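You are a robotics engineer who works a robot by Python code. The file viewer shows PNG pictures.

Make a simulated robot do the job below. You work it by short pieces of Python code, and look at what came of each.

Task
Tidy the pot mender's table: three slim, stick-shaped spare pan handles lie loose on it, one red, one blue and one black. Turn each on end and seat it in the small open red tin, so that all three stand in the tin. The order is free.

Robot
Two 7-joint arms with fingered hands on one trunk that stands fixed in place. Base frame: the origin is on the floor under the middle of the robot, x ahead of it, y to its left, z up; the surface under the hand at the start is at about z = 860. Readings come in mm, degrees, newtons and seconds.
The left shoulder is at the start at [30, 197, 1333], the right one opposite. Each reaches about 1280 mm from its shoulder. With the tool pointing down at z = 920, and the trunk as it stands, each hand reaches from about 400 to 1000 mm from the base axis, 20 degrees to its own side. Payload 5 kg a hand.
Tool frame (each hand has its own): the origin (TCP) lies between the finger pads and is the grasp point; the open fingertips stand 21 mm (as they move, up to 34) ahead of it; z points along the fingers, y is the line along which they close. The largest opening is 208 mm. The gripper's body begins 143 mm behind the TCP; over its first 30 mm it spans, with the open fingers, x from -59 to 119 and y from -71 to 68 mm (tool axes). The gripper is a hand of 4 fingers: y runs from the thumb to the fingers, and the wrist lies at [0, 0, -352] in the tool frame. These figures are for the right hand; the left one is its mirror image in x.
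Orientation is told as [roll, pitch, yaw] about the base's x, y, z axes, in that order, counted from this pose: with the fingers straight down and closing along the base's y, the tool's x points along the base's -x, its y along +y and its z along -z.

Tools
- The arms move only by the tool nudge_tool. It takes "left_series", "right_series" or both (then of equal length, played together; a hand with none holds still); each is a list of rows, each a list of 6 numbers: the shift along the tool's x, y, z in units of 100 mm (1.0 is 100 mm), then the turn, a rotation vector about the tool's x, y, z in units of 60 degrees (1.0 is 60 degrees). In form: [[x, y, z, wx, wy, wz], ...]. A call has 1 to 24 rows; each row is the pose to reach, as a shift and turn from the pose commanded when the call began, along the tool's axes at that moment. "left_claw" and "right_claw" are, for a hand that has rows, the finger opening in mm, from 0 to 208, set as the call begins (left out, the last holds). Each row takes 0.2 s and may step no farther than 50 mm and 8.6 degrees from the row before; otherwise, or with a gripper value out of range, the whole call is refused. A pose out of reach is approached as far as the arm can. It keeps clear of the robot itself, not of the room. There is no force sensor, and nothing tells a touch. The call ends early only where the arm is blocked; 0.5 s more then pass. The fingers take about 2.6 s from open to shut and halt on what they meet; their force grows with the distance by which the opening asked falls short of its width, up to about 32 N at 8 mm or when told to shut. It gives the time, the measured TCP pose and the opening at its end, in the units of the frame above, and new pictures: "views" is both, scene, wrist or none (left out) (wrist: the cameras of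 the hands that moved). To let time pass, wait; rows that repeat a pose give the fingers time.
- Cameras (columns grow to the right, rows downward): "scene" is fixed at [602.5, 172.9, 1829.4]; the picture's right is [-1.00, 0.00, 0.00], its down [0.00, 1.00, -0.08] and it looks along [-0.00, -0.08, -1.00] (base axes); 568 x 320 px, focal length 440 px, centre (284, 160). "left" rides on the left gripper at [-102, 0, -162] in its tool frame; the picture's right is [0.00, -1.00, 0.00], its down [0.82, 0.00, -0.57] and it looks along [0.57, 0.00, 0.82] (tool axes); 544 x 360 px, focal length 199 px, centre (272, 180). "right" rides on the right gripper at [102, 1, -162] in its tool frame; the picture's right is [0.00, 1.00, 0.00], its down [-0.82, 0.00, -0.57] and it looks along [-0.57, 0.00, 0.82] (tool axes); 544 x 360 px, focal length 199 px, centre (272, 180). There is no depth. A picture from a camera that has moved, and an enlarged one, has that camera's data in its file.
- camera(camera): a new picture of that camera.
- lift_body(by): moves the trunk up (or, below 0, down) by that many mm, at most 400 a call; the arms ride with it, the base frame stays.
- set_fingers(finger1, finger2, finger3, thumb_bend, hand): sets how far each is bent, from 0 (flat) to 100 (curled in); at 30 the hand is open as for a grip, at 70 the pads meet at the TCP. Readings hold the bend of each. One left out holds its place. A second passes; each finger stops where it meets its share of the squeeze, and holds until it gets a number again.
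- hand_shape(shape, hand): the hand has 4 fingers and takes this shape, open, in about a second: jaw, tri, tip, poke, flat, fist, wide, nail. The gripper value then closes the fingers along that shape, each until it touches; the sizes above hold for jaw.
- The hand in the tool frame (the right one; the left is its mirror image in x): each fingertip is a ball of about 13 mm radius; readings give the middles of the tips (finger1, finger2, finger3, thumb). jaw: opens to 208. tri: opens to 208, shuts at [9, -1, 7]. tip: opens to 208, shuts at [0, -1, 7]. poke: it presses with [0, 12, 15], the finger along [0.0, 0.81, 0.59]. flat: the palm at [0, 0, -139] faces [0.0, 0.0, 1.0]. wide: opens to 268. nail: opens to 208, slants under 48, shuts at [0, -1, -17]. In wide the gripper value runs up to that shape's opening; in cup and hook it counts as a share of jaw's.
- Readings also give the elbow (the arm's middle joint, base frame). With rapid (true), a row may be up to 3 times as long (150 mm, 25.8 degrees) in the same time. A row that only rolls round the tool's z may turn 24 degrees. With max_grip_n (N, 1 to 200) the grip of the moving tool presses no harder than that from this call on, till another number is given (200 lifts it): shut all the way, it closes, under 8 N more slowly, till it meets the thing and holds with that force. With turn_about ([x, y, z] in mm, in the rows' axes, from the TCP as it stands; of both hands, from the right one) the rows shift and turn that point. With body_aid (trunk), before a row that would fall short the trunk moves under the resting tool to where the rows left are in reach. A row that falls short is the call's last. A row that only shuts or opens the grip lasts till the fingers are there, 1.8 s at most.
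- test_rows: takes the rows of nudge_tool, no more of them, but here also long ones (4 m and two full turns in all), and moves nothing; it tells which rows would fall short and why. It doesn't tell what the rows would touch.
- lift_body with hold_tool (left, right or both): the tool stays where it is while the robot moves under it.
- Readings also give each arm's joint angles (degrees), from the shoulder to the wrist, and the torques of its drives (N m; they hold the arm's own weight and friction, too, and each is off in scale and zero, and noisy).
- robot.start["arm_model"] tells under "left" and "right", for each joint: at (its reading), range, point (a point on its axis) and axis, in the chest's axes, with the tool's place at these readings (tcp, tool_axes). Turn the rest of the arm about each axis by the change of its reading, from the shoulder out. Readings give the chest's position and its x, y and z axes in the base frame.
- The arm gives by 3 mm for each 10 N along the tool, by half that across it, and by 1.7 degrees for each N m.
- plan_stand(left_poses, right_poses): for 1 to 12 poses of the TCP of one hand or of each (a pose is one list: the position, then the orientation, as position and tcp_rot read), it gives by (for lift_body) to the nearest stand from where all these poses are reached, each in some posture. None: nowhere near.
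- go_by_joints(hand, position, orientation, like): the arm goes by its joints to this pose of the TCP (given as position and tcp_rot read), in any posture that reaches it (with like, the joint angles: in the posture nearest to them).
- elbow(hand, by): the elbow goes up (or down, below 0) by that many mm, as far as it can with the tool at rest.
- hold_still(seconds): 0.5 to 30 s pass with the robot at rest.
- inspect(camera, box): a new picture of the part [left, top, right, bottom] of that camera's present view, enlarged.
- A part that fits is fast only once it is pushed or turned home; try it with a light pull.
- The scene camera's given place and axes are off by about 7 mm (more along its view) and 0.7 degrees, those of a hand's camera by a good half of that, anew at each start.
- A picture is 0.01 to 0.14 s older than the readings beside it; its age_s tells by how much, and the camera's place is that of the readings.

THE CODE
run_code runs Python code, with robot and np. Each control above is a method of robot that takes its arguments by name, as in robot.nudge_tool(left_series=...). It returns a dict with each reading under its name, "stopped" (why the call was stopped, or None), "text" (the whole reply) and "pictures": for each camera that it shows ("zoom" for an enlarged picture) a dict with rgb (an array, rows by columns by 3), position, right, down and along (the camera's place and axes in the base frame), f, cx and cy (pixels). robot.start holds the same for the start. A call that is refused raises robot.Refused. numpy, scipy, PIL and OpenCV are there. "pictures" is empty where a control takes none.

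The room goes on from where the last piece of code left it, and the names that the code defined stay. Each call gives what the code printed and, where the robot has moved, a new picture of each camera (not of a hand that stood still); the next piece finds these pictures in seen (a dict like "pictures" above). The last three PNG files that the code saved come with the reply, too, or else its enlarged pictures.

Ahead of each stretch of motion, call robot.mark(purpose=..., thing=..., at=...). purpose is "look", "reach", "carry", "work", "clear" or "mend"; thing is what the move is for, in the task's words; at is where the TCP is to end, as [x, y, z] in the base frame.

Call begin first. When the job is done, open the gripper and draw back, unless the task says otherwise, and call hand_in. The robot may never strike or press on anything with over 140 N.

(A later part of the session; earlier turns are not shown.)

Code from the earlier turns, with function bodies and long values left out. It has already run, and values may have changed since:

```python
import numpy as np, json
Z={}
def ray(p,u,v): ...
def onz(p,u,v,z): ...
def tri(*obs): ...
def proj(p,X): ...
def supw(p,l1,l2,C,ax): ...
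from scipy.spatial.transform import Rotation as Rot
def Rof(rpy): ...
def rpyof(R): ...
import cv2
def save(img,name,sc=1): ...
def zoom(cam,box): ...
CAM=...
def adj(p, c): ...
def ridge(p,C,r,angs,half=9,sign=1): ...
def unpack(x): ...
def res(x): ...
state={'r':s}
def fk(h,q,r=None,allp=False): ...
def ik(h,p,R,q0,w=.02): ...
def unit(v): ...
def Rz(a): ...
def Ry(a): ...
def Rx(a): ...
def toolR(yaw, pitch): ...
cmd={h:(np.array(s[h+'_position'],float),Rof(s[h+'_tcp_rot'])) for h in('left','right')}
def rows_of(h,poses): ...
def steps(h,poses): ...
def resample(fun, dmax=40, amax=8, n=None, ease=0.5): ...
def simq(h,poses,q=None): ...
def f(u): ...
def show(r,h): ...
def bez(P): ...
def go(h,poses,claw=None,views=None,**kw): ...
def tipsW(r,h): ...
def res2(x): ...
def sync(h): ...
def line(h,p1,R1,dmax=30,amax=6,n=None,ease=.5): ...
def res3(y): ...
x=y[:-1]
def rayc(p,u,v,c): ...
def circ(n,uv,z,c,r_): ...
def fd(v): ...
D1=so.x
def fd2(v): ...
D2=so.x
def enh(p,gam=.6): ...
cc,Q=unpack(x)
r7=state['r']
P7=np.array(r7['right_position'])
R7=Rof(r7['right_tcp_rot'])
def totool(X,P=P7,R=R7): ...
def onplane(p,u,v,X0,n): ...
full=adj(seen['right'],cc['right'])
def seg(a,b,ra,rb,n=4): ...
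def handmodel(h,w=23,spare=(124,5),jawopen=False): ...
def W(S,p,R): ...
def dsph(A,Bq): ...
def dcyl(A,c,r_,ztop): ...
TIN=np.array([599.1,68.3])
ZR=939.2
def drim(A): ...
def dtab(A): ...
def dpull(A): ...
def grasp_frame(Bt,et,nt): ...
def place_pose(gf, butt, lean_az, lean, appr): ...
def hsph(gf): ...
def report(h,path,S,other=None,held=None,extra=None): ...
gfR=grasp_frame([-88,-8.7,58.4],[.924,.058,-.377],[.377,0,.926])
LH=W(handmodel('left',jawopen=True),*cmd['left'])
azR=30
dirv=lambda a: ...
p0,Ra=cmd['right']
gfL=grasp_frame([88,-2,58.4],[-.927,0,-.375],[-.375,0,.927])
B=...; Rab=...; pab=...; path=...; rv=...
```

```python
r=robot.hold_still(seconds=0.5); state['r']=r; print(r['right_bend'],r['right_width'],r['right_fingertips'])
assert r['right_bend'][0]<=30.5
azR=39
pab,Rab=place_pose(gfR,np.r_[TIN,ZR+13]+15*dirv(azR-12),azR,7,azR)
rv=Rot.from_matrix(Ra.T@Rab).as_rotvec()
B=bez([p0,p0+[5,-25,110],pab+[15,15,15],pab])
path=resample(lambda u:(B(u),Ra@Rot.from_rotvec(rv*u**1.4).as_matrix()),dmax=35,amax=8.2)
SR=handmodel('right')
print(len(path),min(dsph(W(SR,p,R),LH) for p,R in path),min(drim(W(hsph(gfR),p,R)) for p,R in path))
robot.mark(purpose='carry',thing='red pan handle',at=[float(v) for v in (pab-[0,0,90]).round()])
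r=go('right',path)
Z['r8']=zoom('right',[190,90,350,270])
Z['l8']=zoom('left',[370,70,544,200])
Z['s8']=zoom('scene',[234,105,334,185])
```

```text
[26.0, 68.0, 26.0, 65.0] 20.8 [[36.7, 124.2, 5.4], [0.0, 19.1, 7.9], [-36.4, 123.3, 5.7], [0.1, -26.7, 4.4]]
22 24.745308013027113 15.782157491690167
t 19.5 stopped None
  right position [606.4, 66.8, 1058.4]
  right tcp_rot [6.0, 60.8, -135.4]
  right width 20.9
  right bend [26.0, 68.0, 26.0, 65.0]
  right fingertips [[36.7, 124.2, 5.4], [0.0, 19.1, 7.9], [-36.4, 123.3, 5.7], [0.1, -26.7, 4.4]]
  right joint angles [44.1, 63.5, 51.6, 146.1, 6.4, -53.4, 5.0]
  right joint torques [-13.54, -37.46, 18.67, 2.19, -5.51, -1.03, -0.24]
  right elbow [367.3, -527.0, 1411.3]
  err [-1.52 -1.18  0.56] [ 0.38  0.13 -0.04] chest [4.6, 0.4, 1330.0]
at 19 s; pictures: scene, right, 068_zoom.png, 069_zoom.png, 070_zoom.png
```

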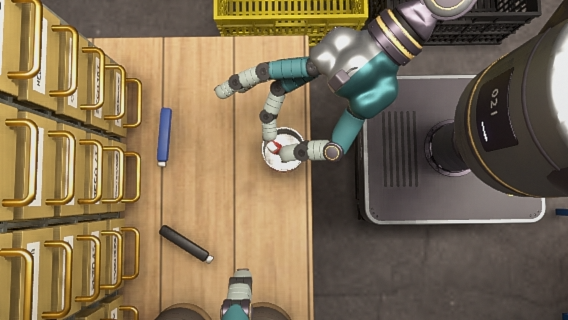

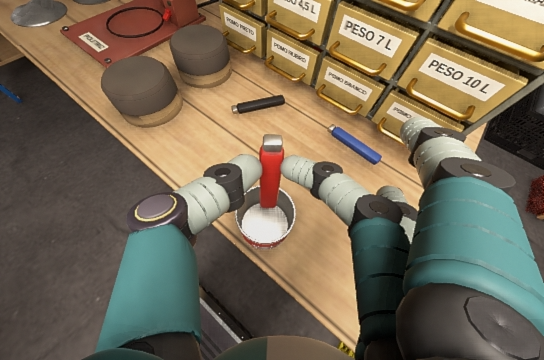

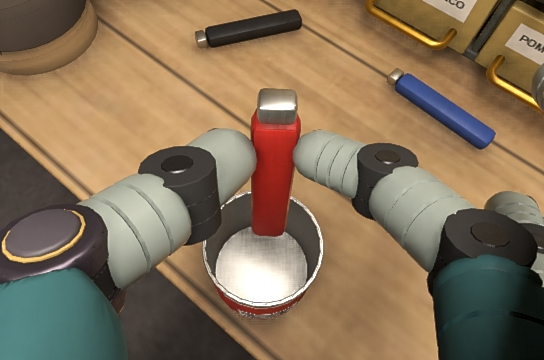

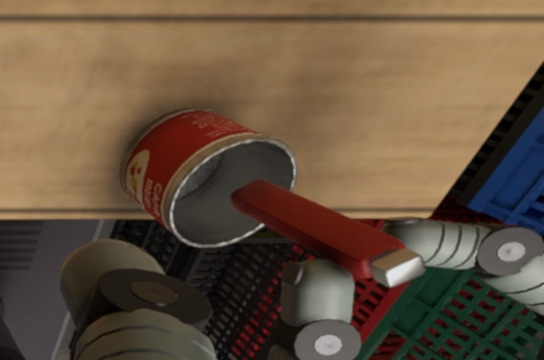

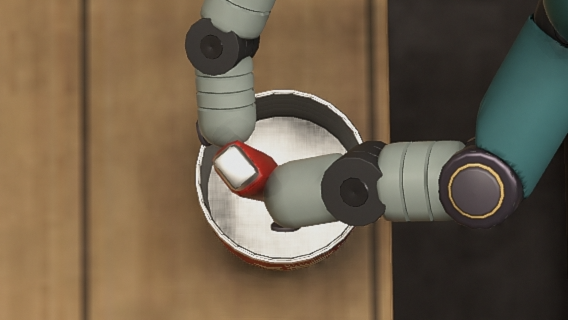

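```python
def boxpts(gf,p,R):
    Bw=p+R@gf[0]; H=R@gf[1]; L=[]
    oc=[(11.6,5.3),(8.6,8.3),(-8.6,8.3),(-11.6,5.3),(-11.6,-5.3),(-8.6,-8.3),(8.6,-8.3),(11.6,-5.3)]
    for sa in (2,116): L.append([Bw+H@[sa,a,b] for a,b in oc+oc[:1]])
    for a,b in oc: L.append([Bw+H@[2,a,b],Bw+H@[116,a,b]])
    L.append([Bw+H@[131,a,b] for a,b in [(8,6),(-8,6),(-8,-6),(8,-6),(8,6)]])
    return L
def tinpts(): return [[np.r_[TIN,z]+rr*dirv(a) for a in range(0,361,10)] for z,rr in((ZR,43.4),(862,42))]
def overlay(p,L,name,sc=2):
    im=cv2.resize(np.ascontiguousarray(p['rgb']),None,fx=sc,fy=sc,interpolation=cv2.INTER_CUBIC)
    for l in L:
        P=np.array([proj(p,X)*sc for X in l]); cv2.polylines(im,[np.round(P*16).astype(np.int32)],False,(0,255,0),1,cv2.LINE_AA,4)
    save(im,name)
def meas(h): r=state['r']; return np.array(r[h+'_position'],float),Rof(r[h+'_tcp_rot'])
CAM.update(r8='right',l8='left',s8='scene'); cc,Q=unpack(x)
L=boxpts(gfR,*meas('right'))+tinpts()
for n in('r8','l8','s8'): overlay(Q[n],L,n+'.png')
```

```text
at 19 s; pictures: r8.png, l8.png, s8.png
```

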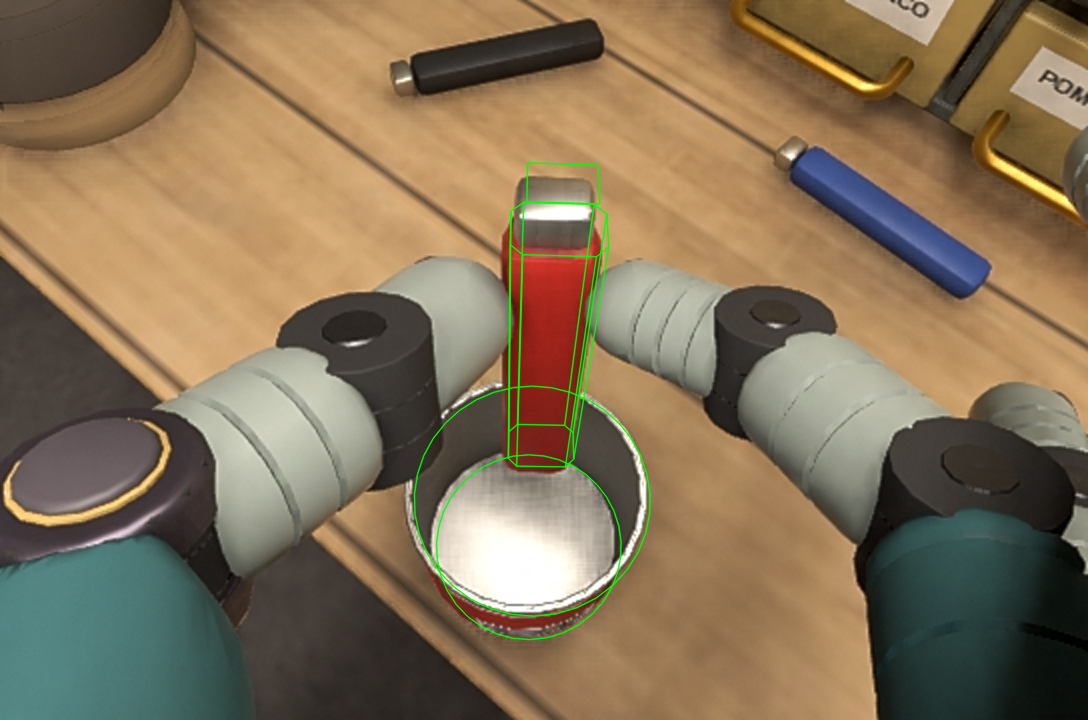

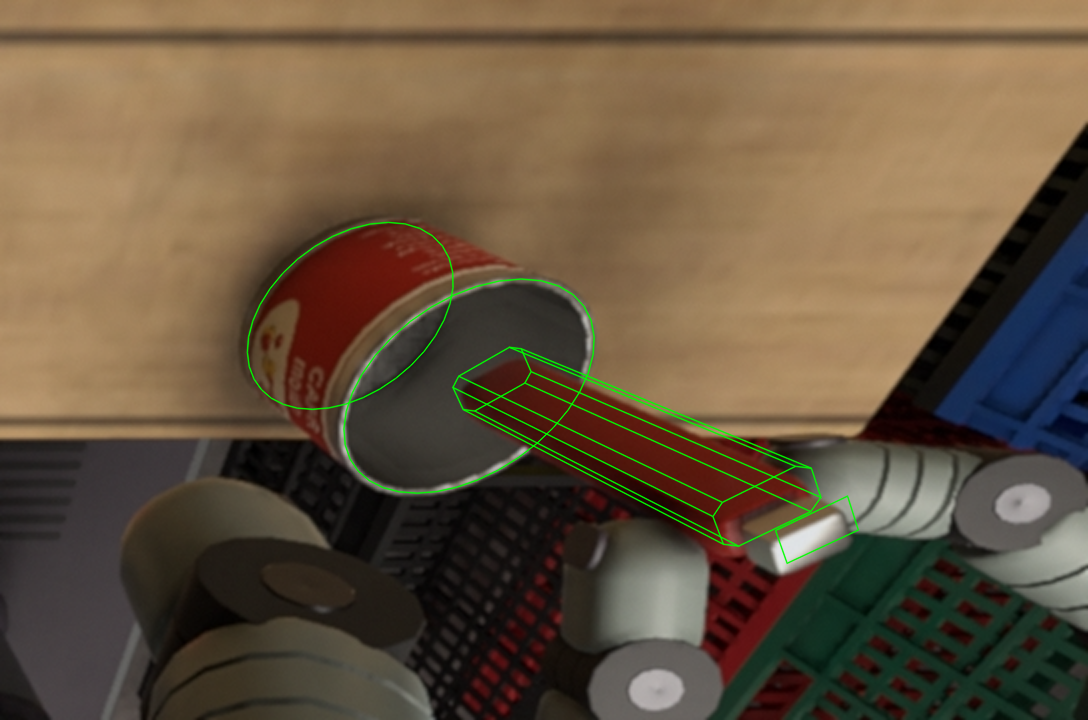

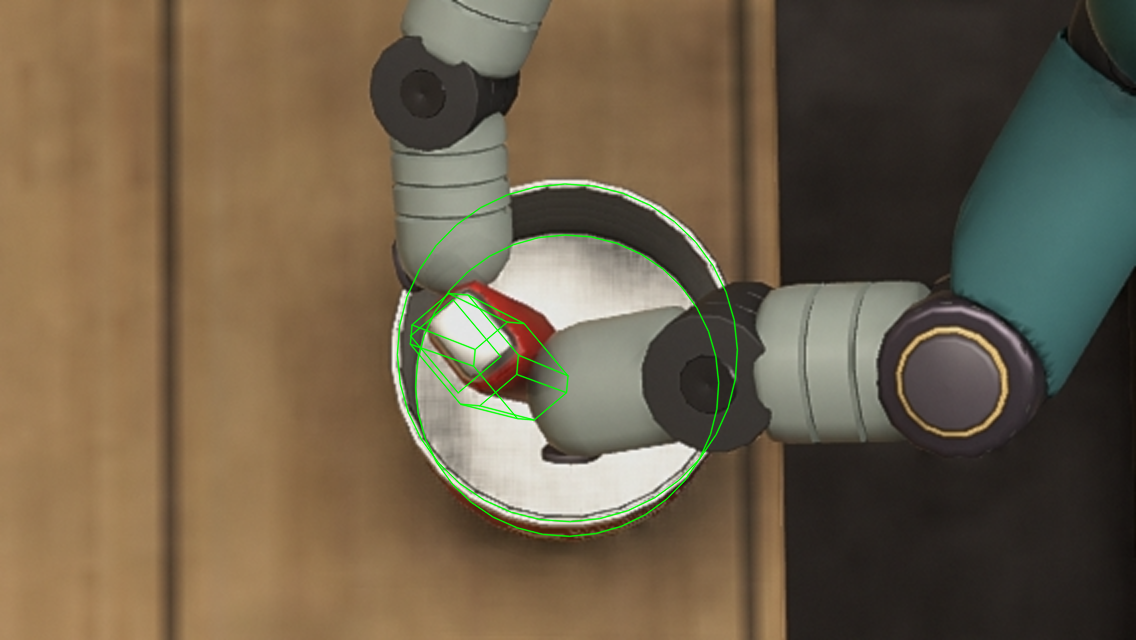

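```python
gfR=(gfR[0]-2.5*gfR[1][:,2],gfR[1])
sync('right')
pf,Rf=place_pose(gfR,np.r_[TIN,862.5]+18*dirv(azR-12),azR,8,azR)
p0,Ra=cmd['right']; rv=Rot.from_matrix(Ra.T@Rf).as_rotvec()
path=[(p0+(pf-p0)*np.array([u,u,u]),Ra@Rot.from_rotvec(rv*u).as_matrix()) for u in (.1,.32,.56,.78,.92,.98,1)]
report('right',path,SR,None,hsph(gfR))
print(robot.test_rows(right_series=rows_of('right',path))['text'].split('\n')[0])
r=go('right',path)
Z['r9']=zoom('right',[190,90,350,270])
Z['l9']=zoom('left',[380,80,510,180])
Z['s9']=zoom('scene',[234,105,334,185])
CAM.update(r9='right',l9='left',s9='scene'); cc,Q=unpack(x)
L=boxpts(gfR,*meas('right'))+tinpts()
for n in('r9','l9','s9'): overlay(Q[n],L,n+'.png')
```

```text
0 [ 607.   67. 1049.] tin 91 tab 145 blk 304 pull 190 | held tin 21 tab 81
1 [ 609.   68. 1029.] tin 72 tab 125 blk 297 pull 189 | held tin 16 tab 61
2 [ 611.   70. 1008.] tin 50 tab 104 blk 290 pull 191 | held tin 12 tab 39
3 [612.  71. 988.] tin 31 tab 84 blk 285 pull 187 | held tin 7 tab 19
4 [613.  72. 975.] tin 19 tab 72 blk 283 pull 185 | held tin 4 tab 7
5 [614.  72. 970.] tin 14 tab 66 blk 282 pull 184 | held tin 4 tab 1
6 [614.  72. 968.] tin 12 tab 65 blk 282 pull 183 | held tin 4 tab -1
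every row is in reach
t 21.2 stopped None
  right position [614.8, 70.2, 970.6]
  right tcp_rot [7.2, 59.9, -134.1]
  right width 20.7
  right bend [26.0, 68.0, 26.0, 65.0]
  right fingertips [[36.7, 124.2, 5.4], [0.0, 19.1, 7.9], [-36.4, 123.3, 5.7], [0.0, -26.2, 4.8]]
  right joint angles [44.1, 72.9, 43.5, 140.5, -2.9, -54.3, 2.8]
  right joint torques [-14.17, -36.29, 16.54, 7.69, -3.59, -0.34, -0.06]
  right elbow [386.4, -520.0, 1328.4]
  err [ 0.85 -1.87  2.69] [-0.04 -0.43  0.22] chest [4.0, 0.9, 1329.4]
at 21 s; pictures: scene, right, r9.png, l9.png, s9.png
```

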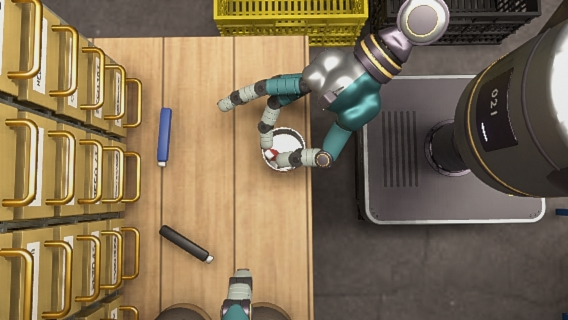

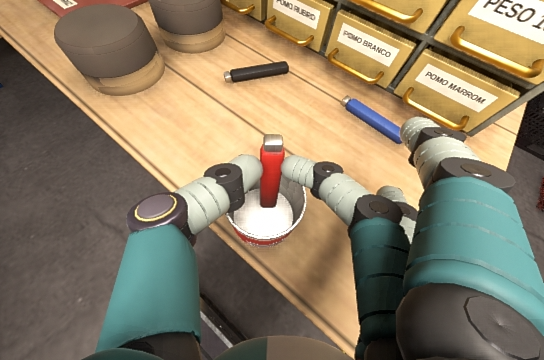

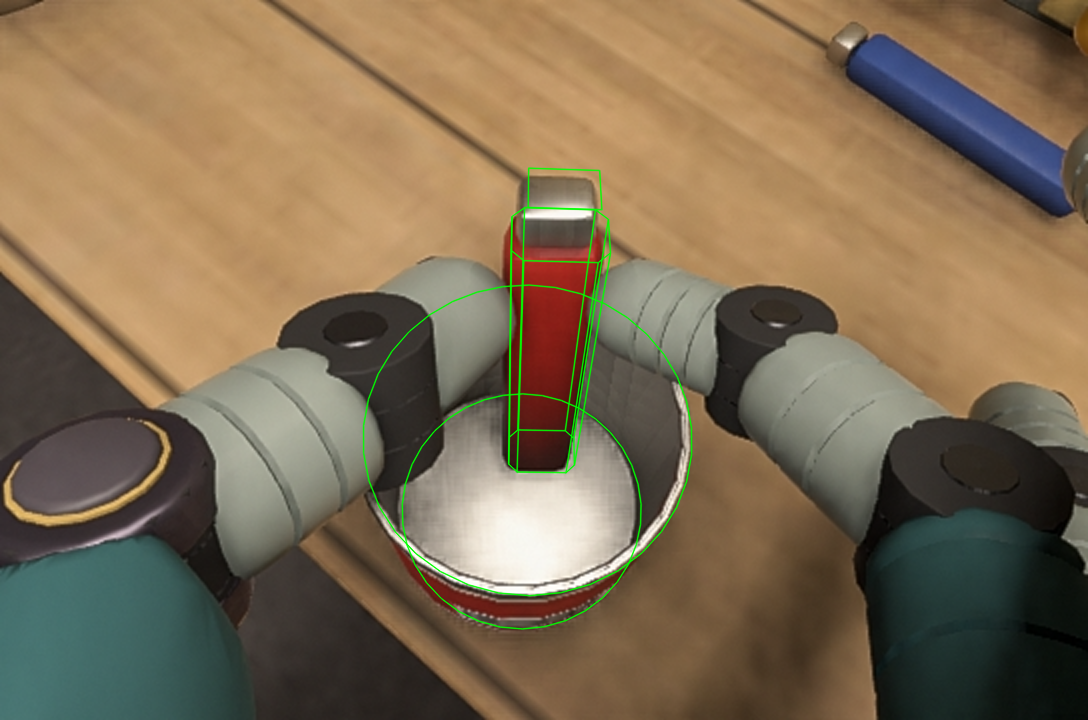

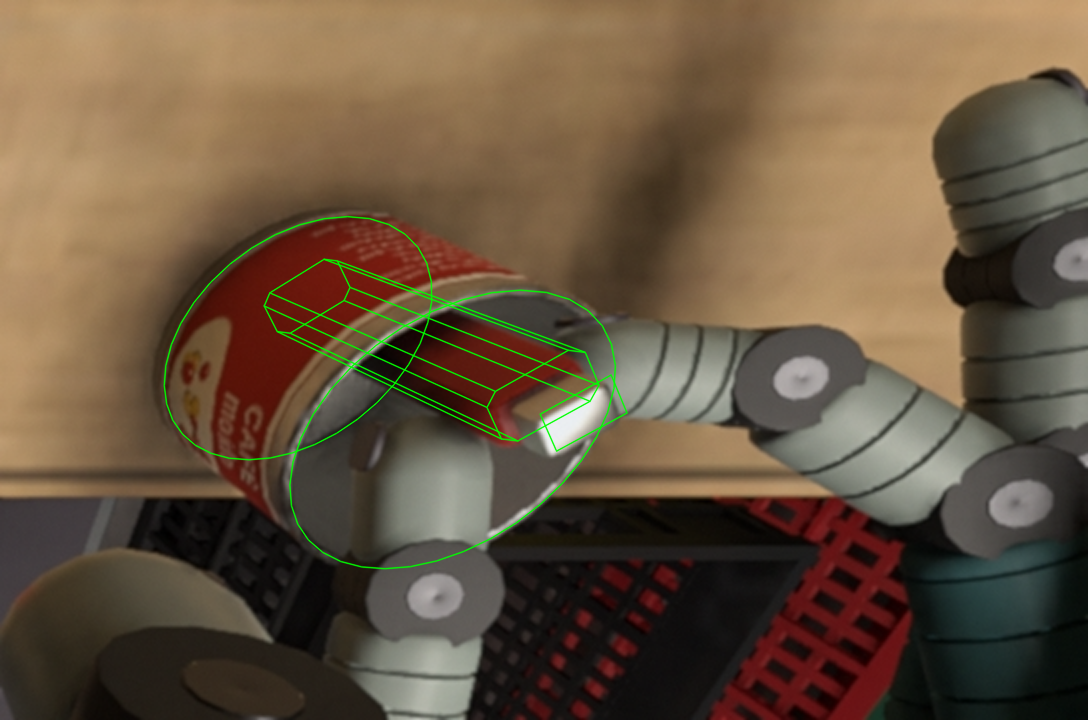

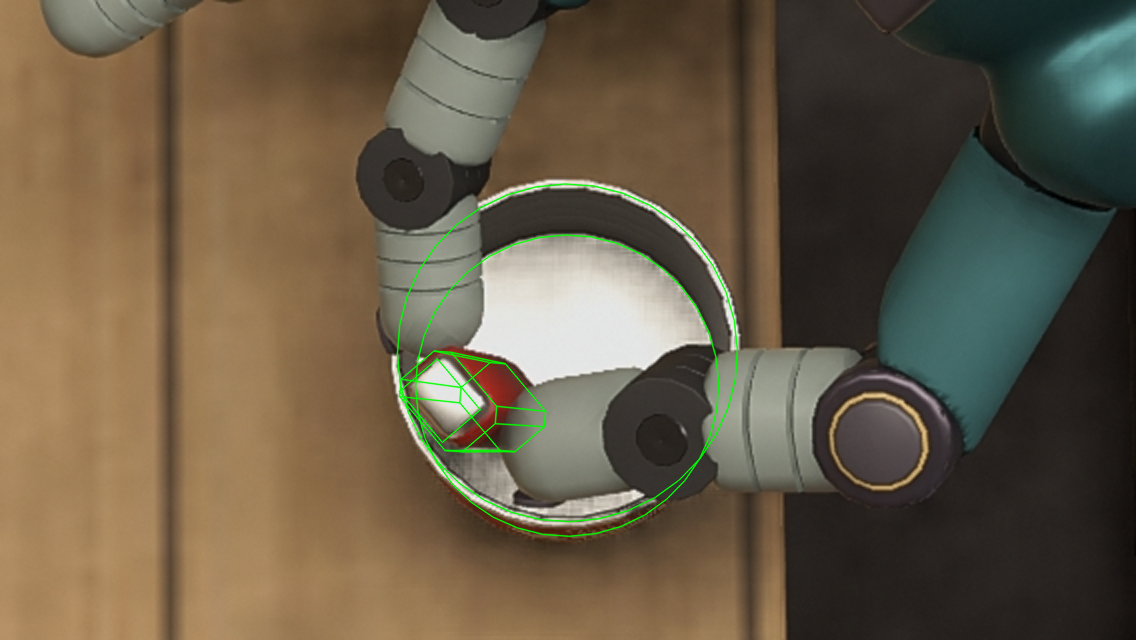

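```python
Z['r9b']=zoom('right',[325,70,465,160])
Z['r9c']=zoom('right',[210,40,310,105])
Z['s9b']=zoom('scene',[110,70,200,175])
CAM.update(r9b='right',r9c='right',s9b='scene'); cc,Q=unpack(x)
```

```text
at 21 s; pictures: 078_zoom.png, 079_zoom.png, 080_zoom.png
```

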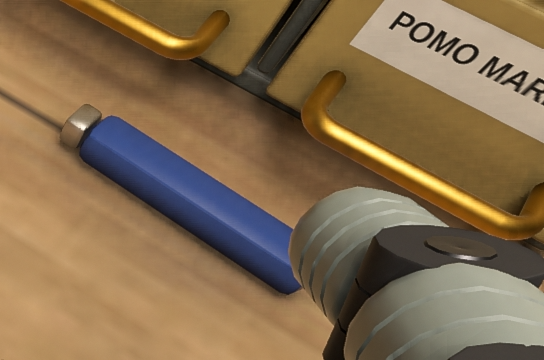

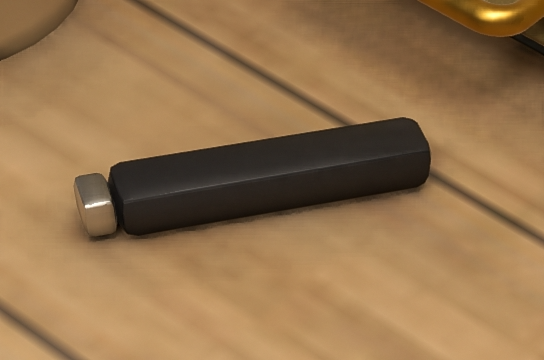

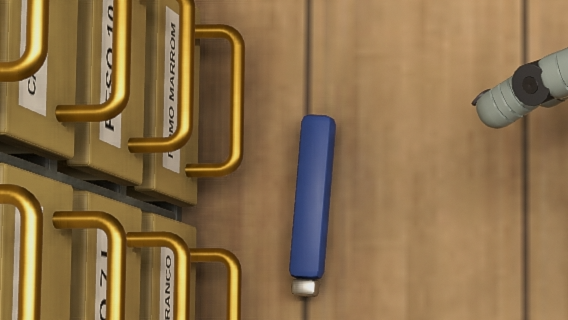

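```python
for nm,a,b in [('p1corner',(319,121),(234,166)),('p1root',(334,80),(190,171)),('p2corner',(188,49),(231,260)),('p2root',(218,19),(193,255)),('blue tip',(84,114),(303,288)),('blue body end',(106,129),(306,275))]:
    print(nm,tri((Q['r9b'],*a),(Q['s9b'],*b)))
for z in (890,895,900): print(z,onz(Q['s9b'],237,100,z),onz(Q['r9b'],420,188,z),onz(Q['s9b'],243,100,z))
print('blue',[onz(Q['s9b'],u,v,870) for u,v in[(319,115),(307,278),(305,296),(302,122),(336,124),(290,272),(325,272)]])
print('black',tri((Q['r9c'],415,128),(Q['black'],172,97)),tri((Q['r9c'],118,181),(Q['black'],387,229)),tri((Q['r9c'],91,188),(Q['black'],404,245)))
print('black',[onz(Q['black'],u,v,870) for u,v in[(168,95),(391,230),(417,251)]])
```

```text
p1corner (array([910.8,   5.4, 895.7]), [0.0, 0.0])
p1root (array([941.5,   9.6, 895.9]), [1.0, 1.0])
p2corner (array([911.8,  72.2, 895.9]), [0.0, 0.0])
p2root (array([937.1,  69.5, 899. ]), [0.9, 0.9])
blue tip (array([866.2,  92.1, 875.5]), [1.3, 1.3])
blue body end (array([865.1,  81. , 874.6]), [0.5, 0.5])
890 [911.3  -43.27 890.  ] [911.86 -46.34 890.  ] [907.02 -43.2  890.  ]
895 [909.65 -42.11 895.  ] [904.31 -44.89 895.  ] [905.39 -42.05 895.  ]
900 [908.01 -40.95 900.  ] [896.76 -43.44 900.  ] [903.77 -40.89 900.  ]
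blue [array([858.02, -35.9 , 870.  ]), array([865.47,  83.2 , 870.  ]), array([866.77,  96.18, 870.  ]), array([870.33, -30.91, 870.  ]), array([845.58, -29.07, 870.  ]), array([877.76,  78.68, 870.  ]), array([852.56,  79.05, 870.  ])]
black (array([861.4, 232. , 879.9]), [0.7, 0.7]) (array([767.4, 290.1, 879.6]), [1.2, 1.2]) (array([760.6, 297.2, 876.9]), [1.0, 1.0])
black [array([866.31, 231.09, 870.  ]), array([768.29, 290.95, 870.  ]), array([756.93, 300.15, 870.  ])]
at 21 s; pictures: none, as the robot has not moved
```

```python
robot.mark(purpose='clear',thing='red pan handle',at=[float(v) for v in cmd['right'][0].round()])
r=go('right',[cmd['right']],claw=46)
Z['r10']=zoom('right',[190,90,350,270])
Z['l10']=zoom('left',[380,80,510,180])
Z['s10']=zoom('scene',[234,105,334,185])
```

```text
t 22.7 stopped None
  right position [615.5, 70.8, 967.7]
  right tcp_rot [7.0, 59.8, -134.3]
  right width 45.1
  right bend [3.0, 61.0, 2.0, 61.0]
  right fingertips [[37.5, 156.3, -14.1], [0.4, 36.4, 9.2], [-37.3, 159.6, -14.6], [-0.4, -38.0, 5.9]]
  right joint angles [44.1, 73.0, 43.3, 140.4, -2.8, -54.2, 2.8]
  right joint torques [-14.36, -37.91, 19.42, 7.79, -5.5, -0.68, -0.06]
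  right elbow [387.3, -521.0, 1327.4]
  err [ 1.55 -1.27 -0.21] [-0.05 -0.29  0.19] chest [4.3, 1.0, 1329.3]
at 23 s; pictures: scene, right, 082_zoom.png, 083_zoom.png, 084_zoom.png
```

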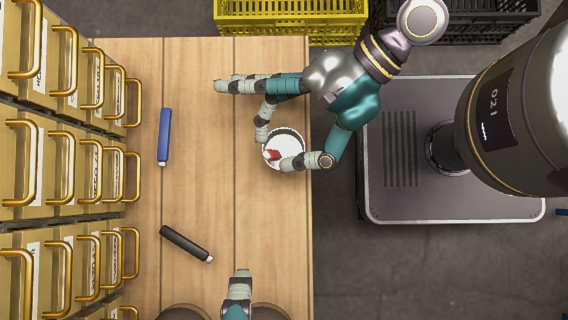

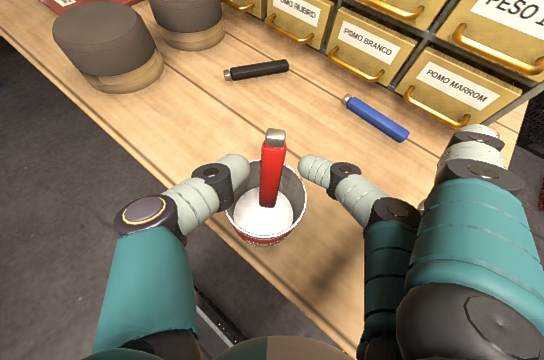

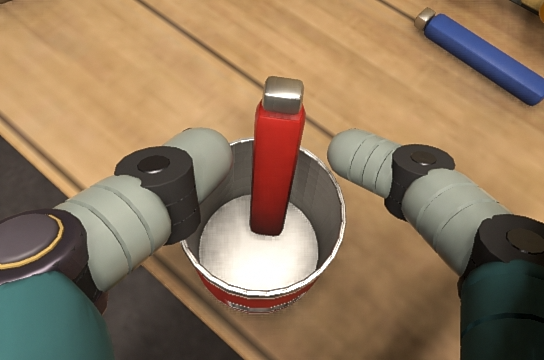

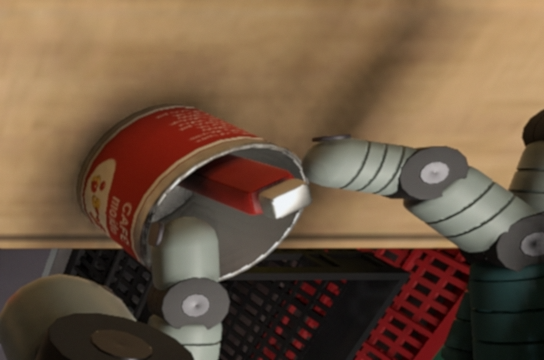

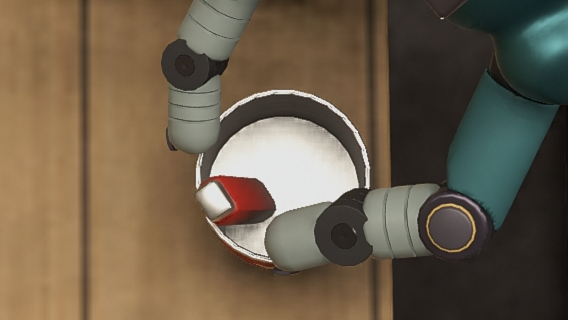

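```python
CAM.update(r10='right',l10='left',s10='scene'); cc,Q=unpack(x)
top,er=tri((Q['r10'],284,86),(Q['l10'],290,200),(Q['s10'],211,202)); print('red top',top,er)
print('red foot (inner edge)',onz(Q['r10'],266,236,865))
RED=np.array(seg(np.r_[TIN,872]+17*dirv(27),top-[0,0,6],13,12,10))
sync('right'); p0,Ra=cmd['right']
yawB=29; RB=Rot.from_rotvec(dirv(yawB)*np.radians(0.5)).as_matrix()@toolR(yawB,-22)
THUMB=np.array([0,-50.3,6.3])
th0=np.array([885.,-9,881.8])
pB0=th0-RB@THUMB; preB=pB0+[-14,-3,42]
print(pB0,preB)
rv=Rot.from_matrix(Ra.T@RB).as_rotvec(); print(np.degrees(rv))
if rv[2]>0: rv=rv/np.linalg.norm(rv)*(np.linalg.norm(rv)-2*np.pi)
B=bez([p0,p0-35*dirv(39)+[0,0,70],[600,10,1100],[720,10,1090],preB+[-45,-15,70],preB])
sm=lambda u:u*u*(3-2*u)
rot=lambda u:sm(np.clip((u-.06)/.86,0,1))
path=resample(lambda u:(B(u),Ra@Rot.from_rotvec(rv*rot(u)).as_matrix()),dmax=38,amax=8.4)
S70=handmodel('right',70,(164,-19))
print(len(path),steps('right',path)); report('right',path,S70,LH,None,RED); q=simq('right',path)
report('right',[(pB0+[-4,0,22],RB),(pB0,RB)],S70,LH,None,RED)
```

```text
red top [633.3  87.2 993.7] [0.4, 0.5, 0.9]
red foot (inner edge) [607.84  71.12 865.  ]
[858.58  33.8  888.08] [844.58  30.8  930.08]
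[  55.47   -5.87 -159.89]
24 (np.float64(37.11617523230165), np.float64(8.208867189557644))
0 [610.  65. 984.] tin 23 tab 96 blk 275 pull 183 hand 235 sticks 26
1 [ 606.   52. 1016.] tin 52 tab 132 blk 296 pull 176 hand 231 sticks 35
2 [ 608.   45. 1032.] tin 64 tab 143 blk 310 pull 166 hand 234 sticks 40
3 [ 613.   40. 1042.] tin 70 tab 148 blk 321 pull 160 hand 239 sticks 43
4 [ 619.   36. 1049.] tin 73 tab 151 blk 331 pull 148 hand 245 sticks 45
5 [ 625.   32. 1054.] tin 75 tab 153 blk 340 pull 135 hand 249 sticks 47
6 [ 632.   29. 1058.] tin 74 tab 153 blk 348 pull 127 hand 245 sticks 48
7 [ 640.   27. 1061.] tin 73 tab 153 blk 356 pull 119 hand 237 sticks 50
8 [ 648.   24. 1063.] tin 73 tab 153 blk 364 pull 109 hand 219 sticks 53
9 [ 656.   23. 1063.] tin 73 tab 152 blk 367 pull 102 hand 200 sticks 58
10 [ 665.   21. 1063.] tin 75 tab 151 blk 365 pull 99 hand 181 sticks 63
11 [ 674.   20. 1062.] tin 79 tab 150 blk 361 pull 98 hand 163 sticks 71
12 [ 684.   18. 1060.] tin 85 tab 149 blk 347 pull 100 hand 146 sticks 79
13 [ 694.   18. 1058.] tin 92 tab 148 blk 329 pull 104 hand 131 sticks 88
14 [ 705.   17. 1054.] tin 101 tab 146 blk 312 pull 110 hand 117 sticks 99
15 [ 716.   17. 1049.] tin 111 tab 144 blk 295 pull 118 hand 108 sticks 98
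16 [ 728.   16. 1043.] tin 122 tab 141 blk 278 pull 129 hand 104 sticks 98
17 [ 741.   17. 1036.] tin 129 tab 137 blk 264 pull 131 hand 107 sticks 99
18 [ 754.   17. 1027.] tin 127 tab 132 blk 251 pull 125 hand 118 sticks 99
19 [ 770.   18. 1015.] tin 123 tab 125 blk 241 pull 107 hand 134 sticks 81
20 [ 788.   20. 1000.] tin 97 tab 114 blk 229 pull 83 hand 147 sticks 60
21 [812.  23. 974.] tin 77 tab 93 blk 211 pull 52 hand 167 sticks 48
22 [834.  28. 945.] tin 80 tab 64 blk 196 pull 29 hand 190 sticks 58
23 [845.  31. 930.] tin 84 tab 49 blk 190 pull 19 hand 202 sticks 66
3 [ 613.   40. 1042.] [ 44.  54.  45. 141.  -1. -34.  -4.] 0.0 elbow [ 340. -529. 1486.]
7 [ 640.   27. 1061.] [ 37.  42.  40. 131. -10. -10. -17.] 0.0 elbow [ 321. -487. 1578.]
11 [ 674.   20. 1062.] [ 27.  39.  34. 120. -22.   8. -29.] 0.0 elbow [ 336. -436. 1613.]
15 [ 716.   17. 1049.] [ 16.  42.  28. 110. -37.  21. -41.] 0.0 elbow [ 367. -383. 1617.]
19 [ 770.   18. 1015.] [  6.  47.  22. 101. -53.  28. -54.] 0.0 elbow [ 407. -322. 1599.]
23 [845.  31. 930.] [  2.  60.  18.  88. -62.  29. -63.] 0.0 elbow [ 463. -268. 1524.]
0 [855.  34. 910.] tin 88 tab 29 blk 185 pull 14 hand 217 sticks 78
1 [859.  34. 888.] tin 87 tab 7 blk 184 pull 6 hand 233 sticks 85
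at 23 s; pictures: none, as the robot has not moved
```

```python
t=robot.test_rows(right_series=rows_of('right',path))['text'].split('\n')[0]; print(t); assert 'every row' in t
robot.mark(purpose='reach',thing='blue pan handle',at=[float(v) for v in pB0.round()])
r=go('right',path,claw=70); print(tipsW(r,'right'))
Z['r11']=zoom('right',[170,90,370,240])
Z['s11']=zoom('scene',[110,70,230,175])
Z['s11t']=zoom('scene',[234,105,334,185])
```

```text
every row is in reach
t 28.0 stopped None
  right position [844.2, 31.8, 928.9]
  right tcp_rot [0.5, -21.3, 28.8]
  right width 69.0
  right bend [3.0, 57.0, 1.0, 57.0]
  right fingertips [[37.2, 155.8, -13.3], [-0.2, 48.1, 8.7], [-36.9, 161.3, -16.2], [0.1, -51.4, 5.7]]
  right joint angles [0.2, 58.8, 15.9, 88.4, -59.8, 27.9, -63.5]
  right joint torques [-20.56, -62.35, 14.75, -18.35, -0.35, -1.88, 0.01]
  right elbow [464.0, -261.3, 1532.7]
  err [-0.38  1.   -1.18] [-0.37  0.6  -0.01] chest [5.3, 1.0, 1327.5]
[array([734.16, 148.96, 929.04]), array([823.79,  75.55, 921.26]), array([791.09, 186.5 , 958.71]), array([870.81, -12.17, 923.14])]
at 28 s; pictures: scene, right, 088_zoom.png, 089_zoom.png, 090_zoom.png
```

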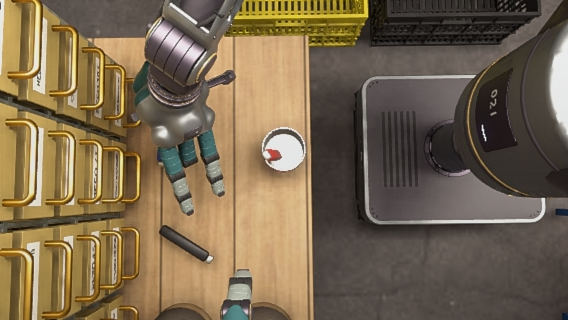

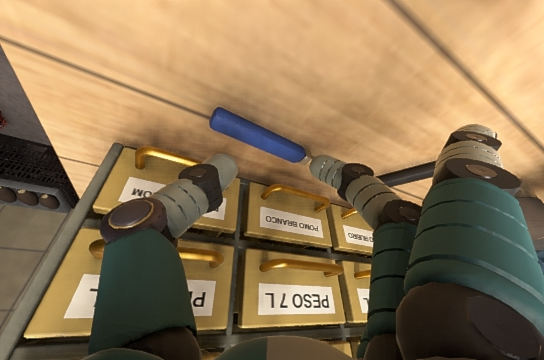

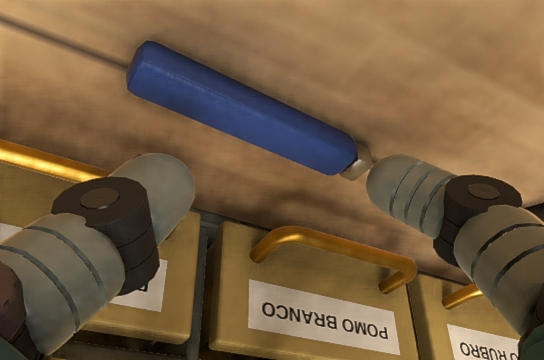

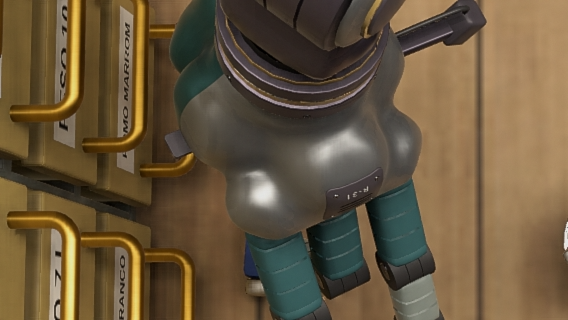

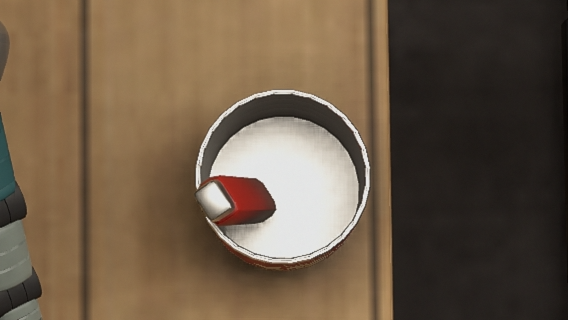

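```python
CAM.update(r11='right',s11='scene',s11t='scene'); cc,Q=unpack(x)
def lying(butt,tip,z=868.6):
    b=np.r_[butt,z]; e_=unit(np.r_[tip,z]-b); return grasp_frame(b,e_,[0,0,-1])
blue=lying([858,-36],[866.5,96])
pulls=[[np.array(v,float) for v in [(940,y0,894),(911,y0,894),(911,y1,894),(940,y1,894)]] for y0,y1 in((-93,8),(69,170))]
overlay(Q['r11'],boxpts(blue,np.zeros(3),np.eye(3))+pulls,'r11.png')
for a,b in [((270,237),(231,260)),((259,256),(193,255))]: print(tri((Q['r11'],*a),(Q['s9b'],*b)))
```

```text
(array([915.2,  68.1, 896.4]), [5.2, 5.2])
(array([937.8,  67.9, 899.4]), [0.9, 0.9])
at 28 s; pictures: r11.png
```

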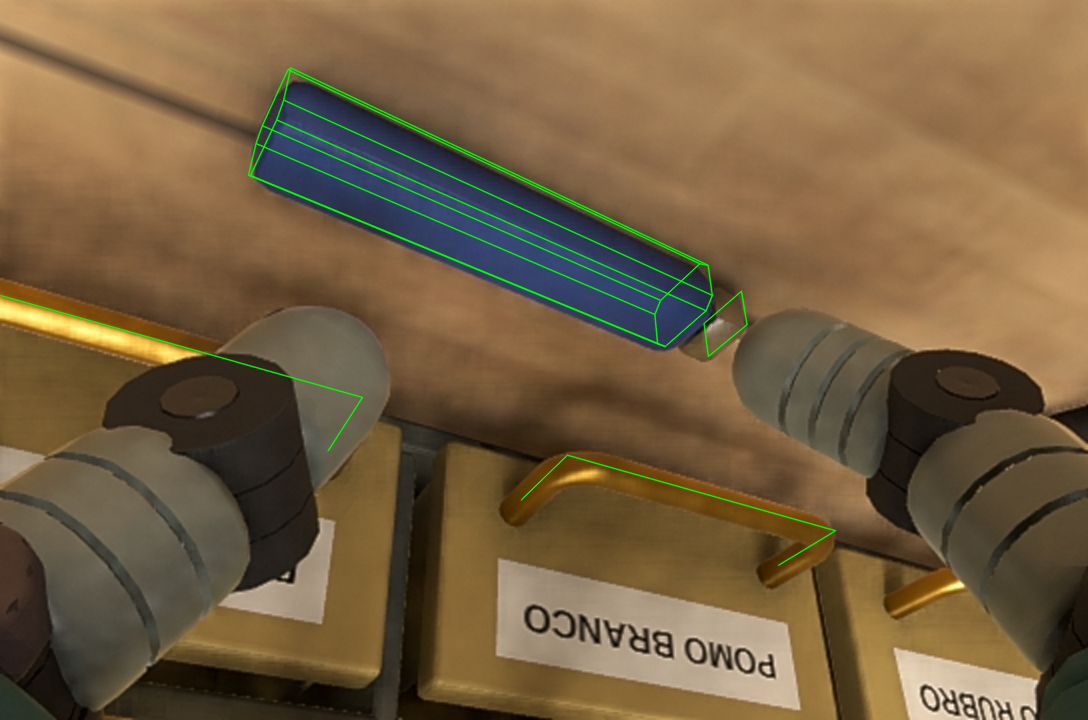

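```python
sync('right'); p0,Ra=cmd['right']
THUMB=np.array([0,-51.2,5.8]); th0=np.array([885.8,-9,882.3]); pB0=th0-RB@THUMB
rv=Rot.from_matrix(Ra.T@RB).as_rotvec()
B=bez([p0,pB0+[0,0,30],pB0+[0,0,18],pB0])
path=resample(lambda u:(B(u),Ra@Rot.from_rotvec(rv*min(1,2*u)).as_matrix()),dmax=12)
print([(p+R@THUMB).round() for p,R in path])
r=go('right',path); print(tipsW(r,'right'))
Z['r12']=zoom('right',[170,90,370,240])
```

```text
[array([875., -11., 919.]), array([882., -10., 910.]), array([885.,  -9., 899.]), array([886.,  -9., 888.]), array([886.,  -9., 882.])]
t 29.4 stopped None
  right position [860.0, 35.8, 886.5]
  right tcp_rot [0.4, -22.3, 28.7]
  right width 69.0
  right bend [5.0, 57.0, 1.0, 57.0]
  right fingertips [[37.0, 154.7, -10.9], [-0.2, 48.1, 8.7], [-36.9, 161.3, -16.2], [0.1, -51.4, 5.7]]
  right joint angles [-0.2, 63.0, 13.7, 85.4, -61.5, 24.8, -62.4]
  right joint torques [-21.47, -66.89, 13.96, -18.66, -0.51, -2.45, 0.16]
  right elbow [475.2, -246.1, 1502.7]
  err [ 0.9   1.12 -1.62] [ 0.03 -0.33 -0.15] chest [5.5, 1.1, 1327.5]
[array([751.73, 152.8 , 883.54]), array([839.82,  79.66, 878.84]), array([806.78, 190.42, 916.53]), array([886.6 ,  -8.19, 880.86])]
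at 29 s; pictures: scene, right, 093_zoom.png
```

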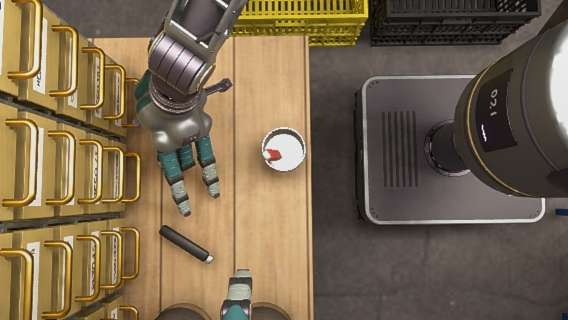

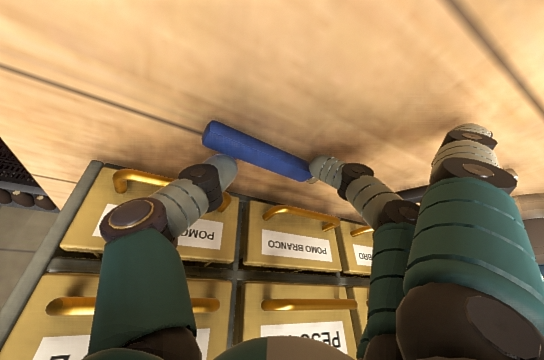

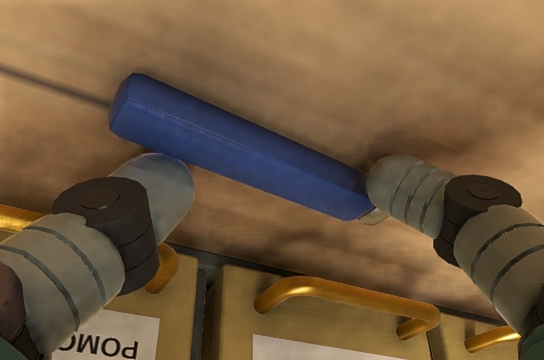

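```python
sync('right'); p0,Ra=cmd['right']; t0=p0+Ra@THUMB; print(t0)
Pv=np.array([865.3,81,0])
def arc(u):
    ph=-93.6-54*u; rho=87.7-12.8*np.radians(54*u)*.6; lat=26.9-2.4*min(1,u*8)
    c=Pv+rho*dirv(ph)+lat*dirv(ph+90); c[2]=t0[2]+1.0*min(1,u*4)
    return c
off=t0-arc(0); print(off)
path=resample(lambda u:(arc(u)+off*(1-u)-Ra@THUMB,Ra),dmax=14,ease=.4)
print([(p+R@THUMB).round() for p,R in path]); report('right',path[-1:],S70,LH,None,RED)
robot.mark(purpose='work',thing='blue pan handle',at=[float(v) for v in path[-1][0].round()])
r=go('right',path); print(tipsW(r,'right'))
Z['r13']=zoom('right',[190,105,350,225])
Z['s13']=zoom('scene',[140,90,260,185])
```

```text
[886.62  -7.95 880.8 ]
[-0.02  0.26  0.  ]
[array([882.,  -8., 881.]), array([870.,  -9., 882.]), array([857.,  -7., 882.]), array([846.,  -4., 882.]), array([834.,   0., 882.]), array([824.,   6., 882.]), array([814.,  14., 882.]), array([810.,  17., 882.])]
0 [784.  61. 888.] tin 31 tab 6 blk 168 pull 80 hand 187 sticks 13
t 31.4 stopped None
  right position [782.6, 59.6, 888.5]
  right tcp_rot [0.3, -22.4, 28.7]
  right width 69.0
  right bend [0.0, 57.0, 1.0, 57.0]
  right fingertips [[37.6, 164.6, -19.9], [-0.2, 48.1, 8.7], [-36.9, 161.3, -16.2], [0.1, -51.4, 5.7]]
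  right joint angles [-10.5, 58.0, 2.5, 98.3, -68.2, 15.0, -45.4]
  right joint torques [-19.67, -61.07, 10.08, -17.86, -0.52, -1.85, 0.35]
  right elbow [451.7, -196.1, 1562.1]
  err [-1.27 -1.35  1.  ] [-0.03 -0.13 -0.04] chest [5.1, 1.4, 1327.5]
[array([666.17, 183.39, 893.37]), array([762.47, 103.46, 880.77]), array([729.41, 214.27, 918.32]), array([809.18,  15.59, 882.94])]
at 31 s; pictures: scene, right, 096_zoom.png, 097_zoom.png
```

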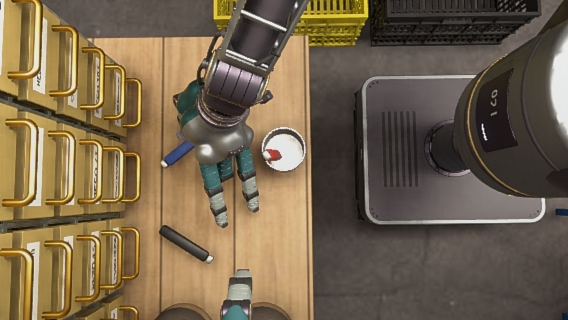

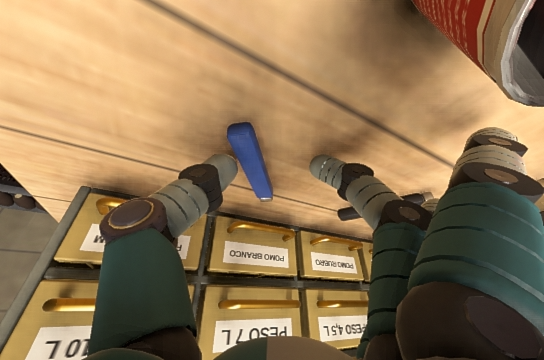

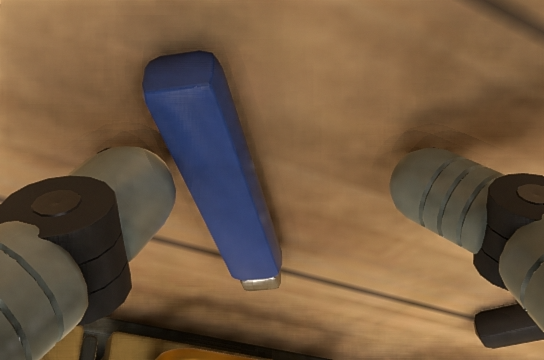

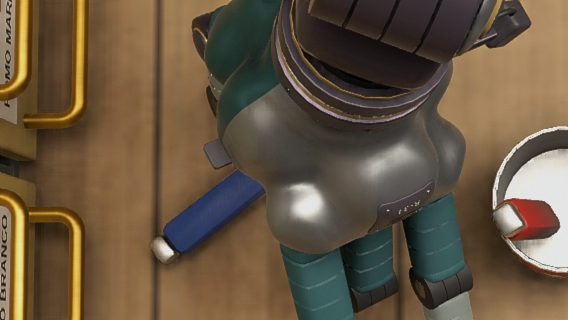

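```python
CAM.update(r13='right',s13='scene'); cc,Q=unpack(x)
print('scene',[onz(Q['s13'],u,v,870) for u,v in[(157,256),(173,241),(248,183)]])
print('right',[onz(Q['r13'],u,v,877) for u,v in[(178,92),(254,278)]],onz(Q['r13'],181,57,862))
a=onz(Q['r13'],178,90,877)[:2]; b=onz(Q['r13'],254,278,877)[:2]; print(np.degrees(np.arctan2(*(b-a)[::-1])),np.linalg.norm(b-a))
d=unit(b-a); blue=lying(a-2.5*d,a+100*d)
L=boxpts(blue,np.zeros(3),np.eye(3)); overlay(Q['r13'],L,'r13.png'); overlay(Q['s13'],L,'s13.png')
```

```text
scene [array([865.91,  93.73, 870.  ]), array([855.6 ,  84.08, 870.  ]), array([806.95,  46.72, 870.  ])]
right [array([764.35,  15.31, 877.  ]), array([854.31,  83.76, 877.  ])] [765.18  15.31 862.  ]
37.15891321833459 113.77693493778088
at 31 s; pictures: r13.png, s13.png
```

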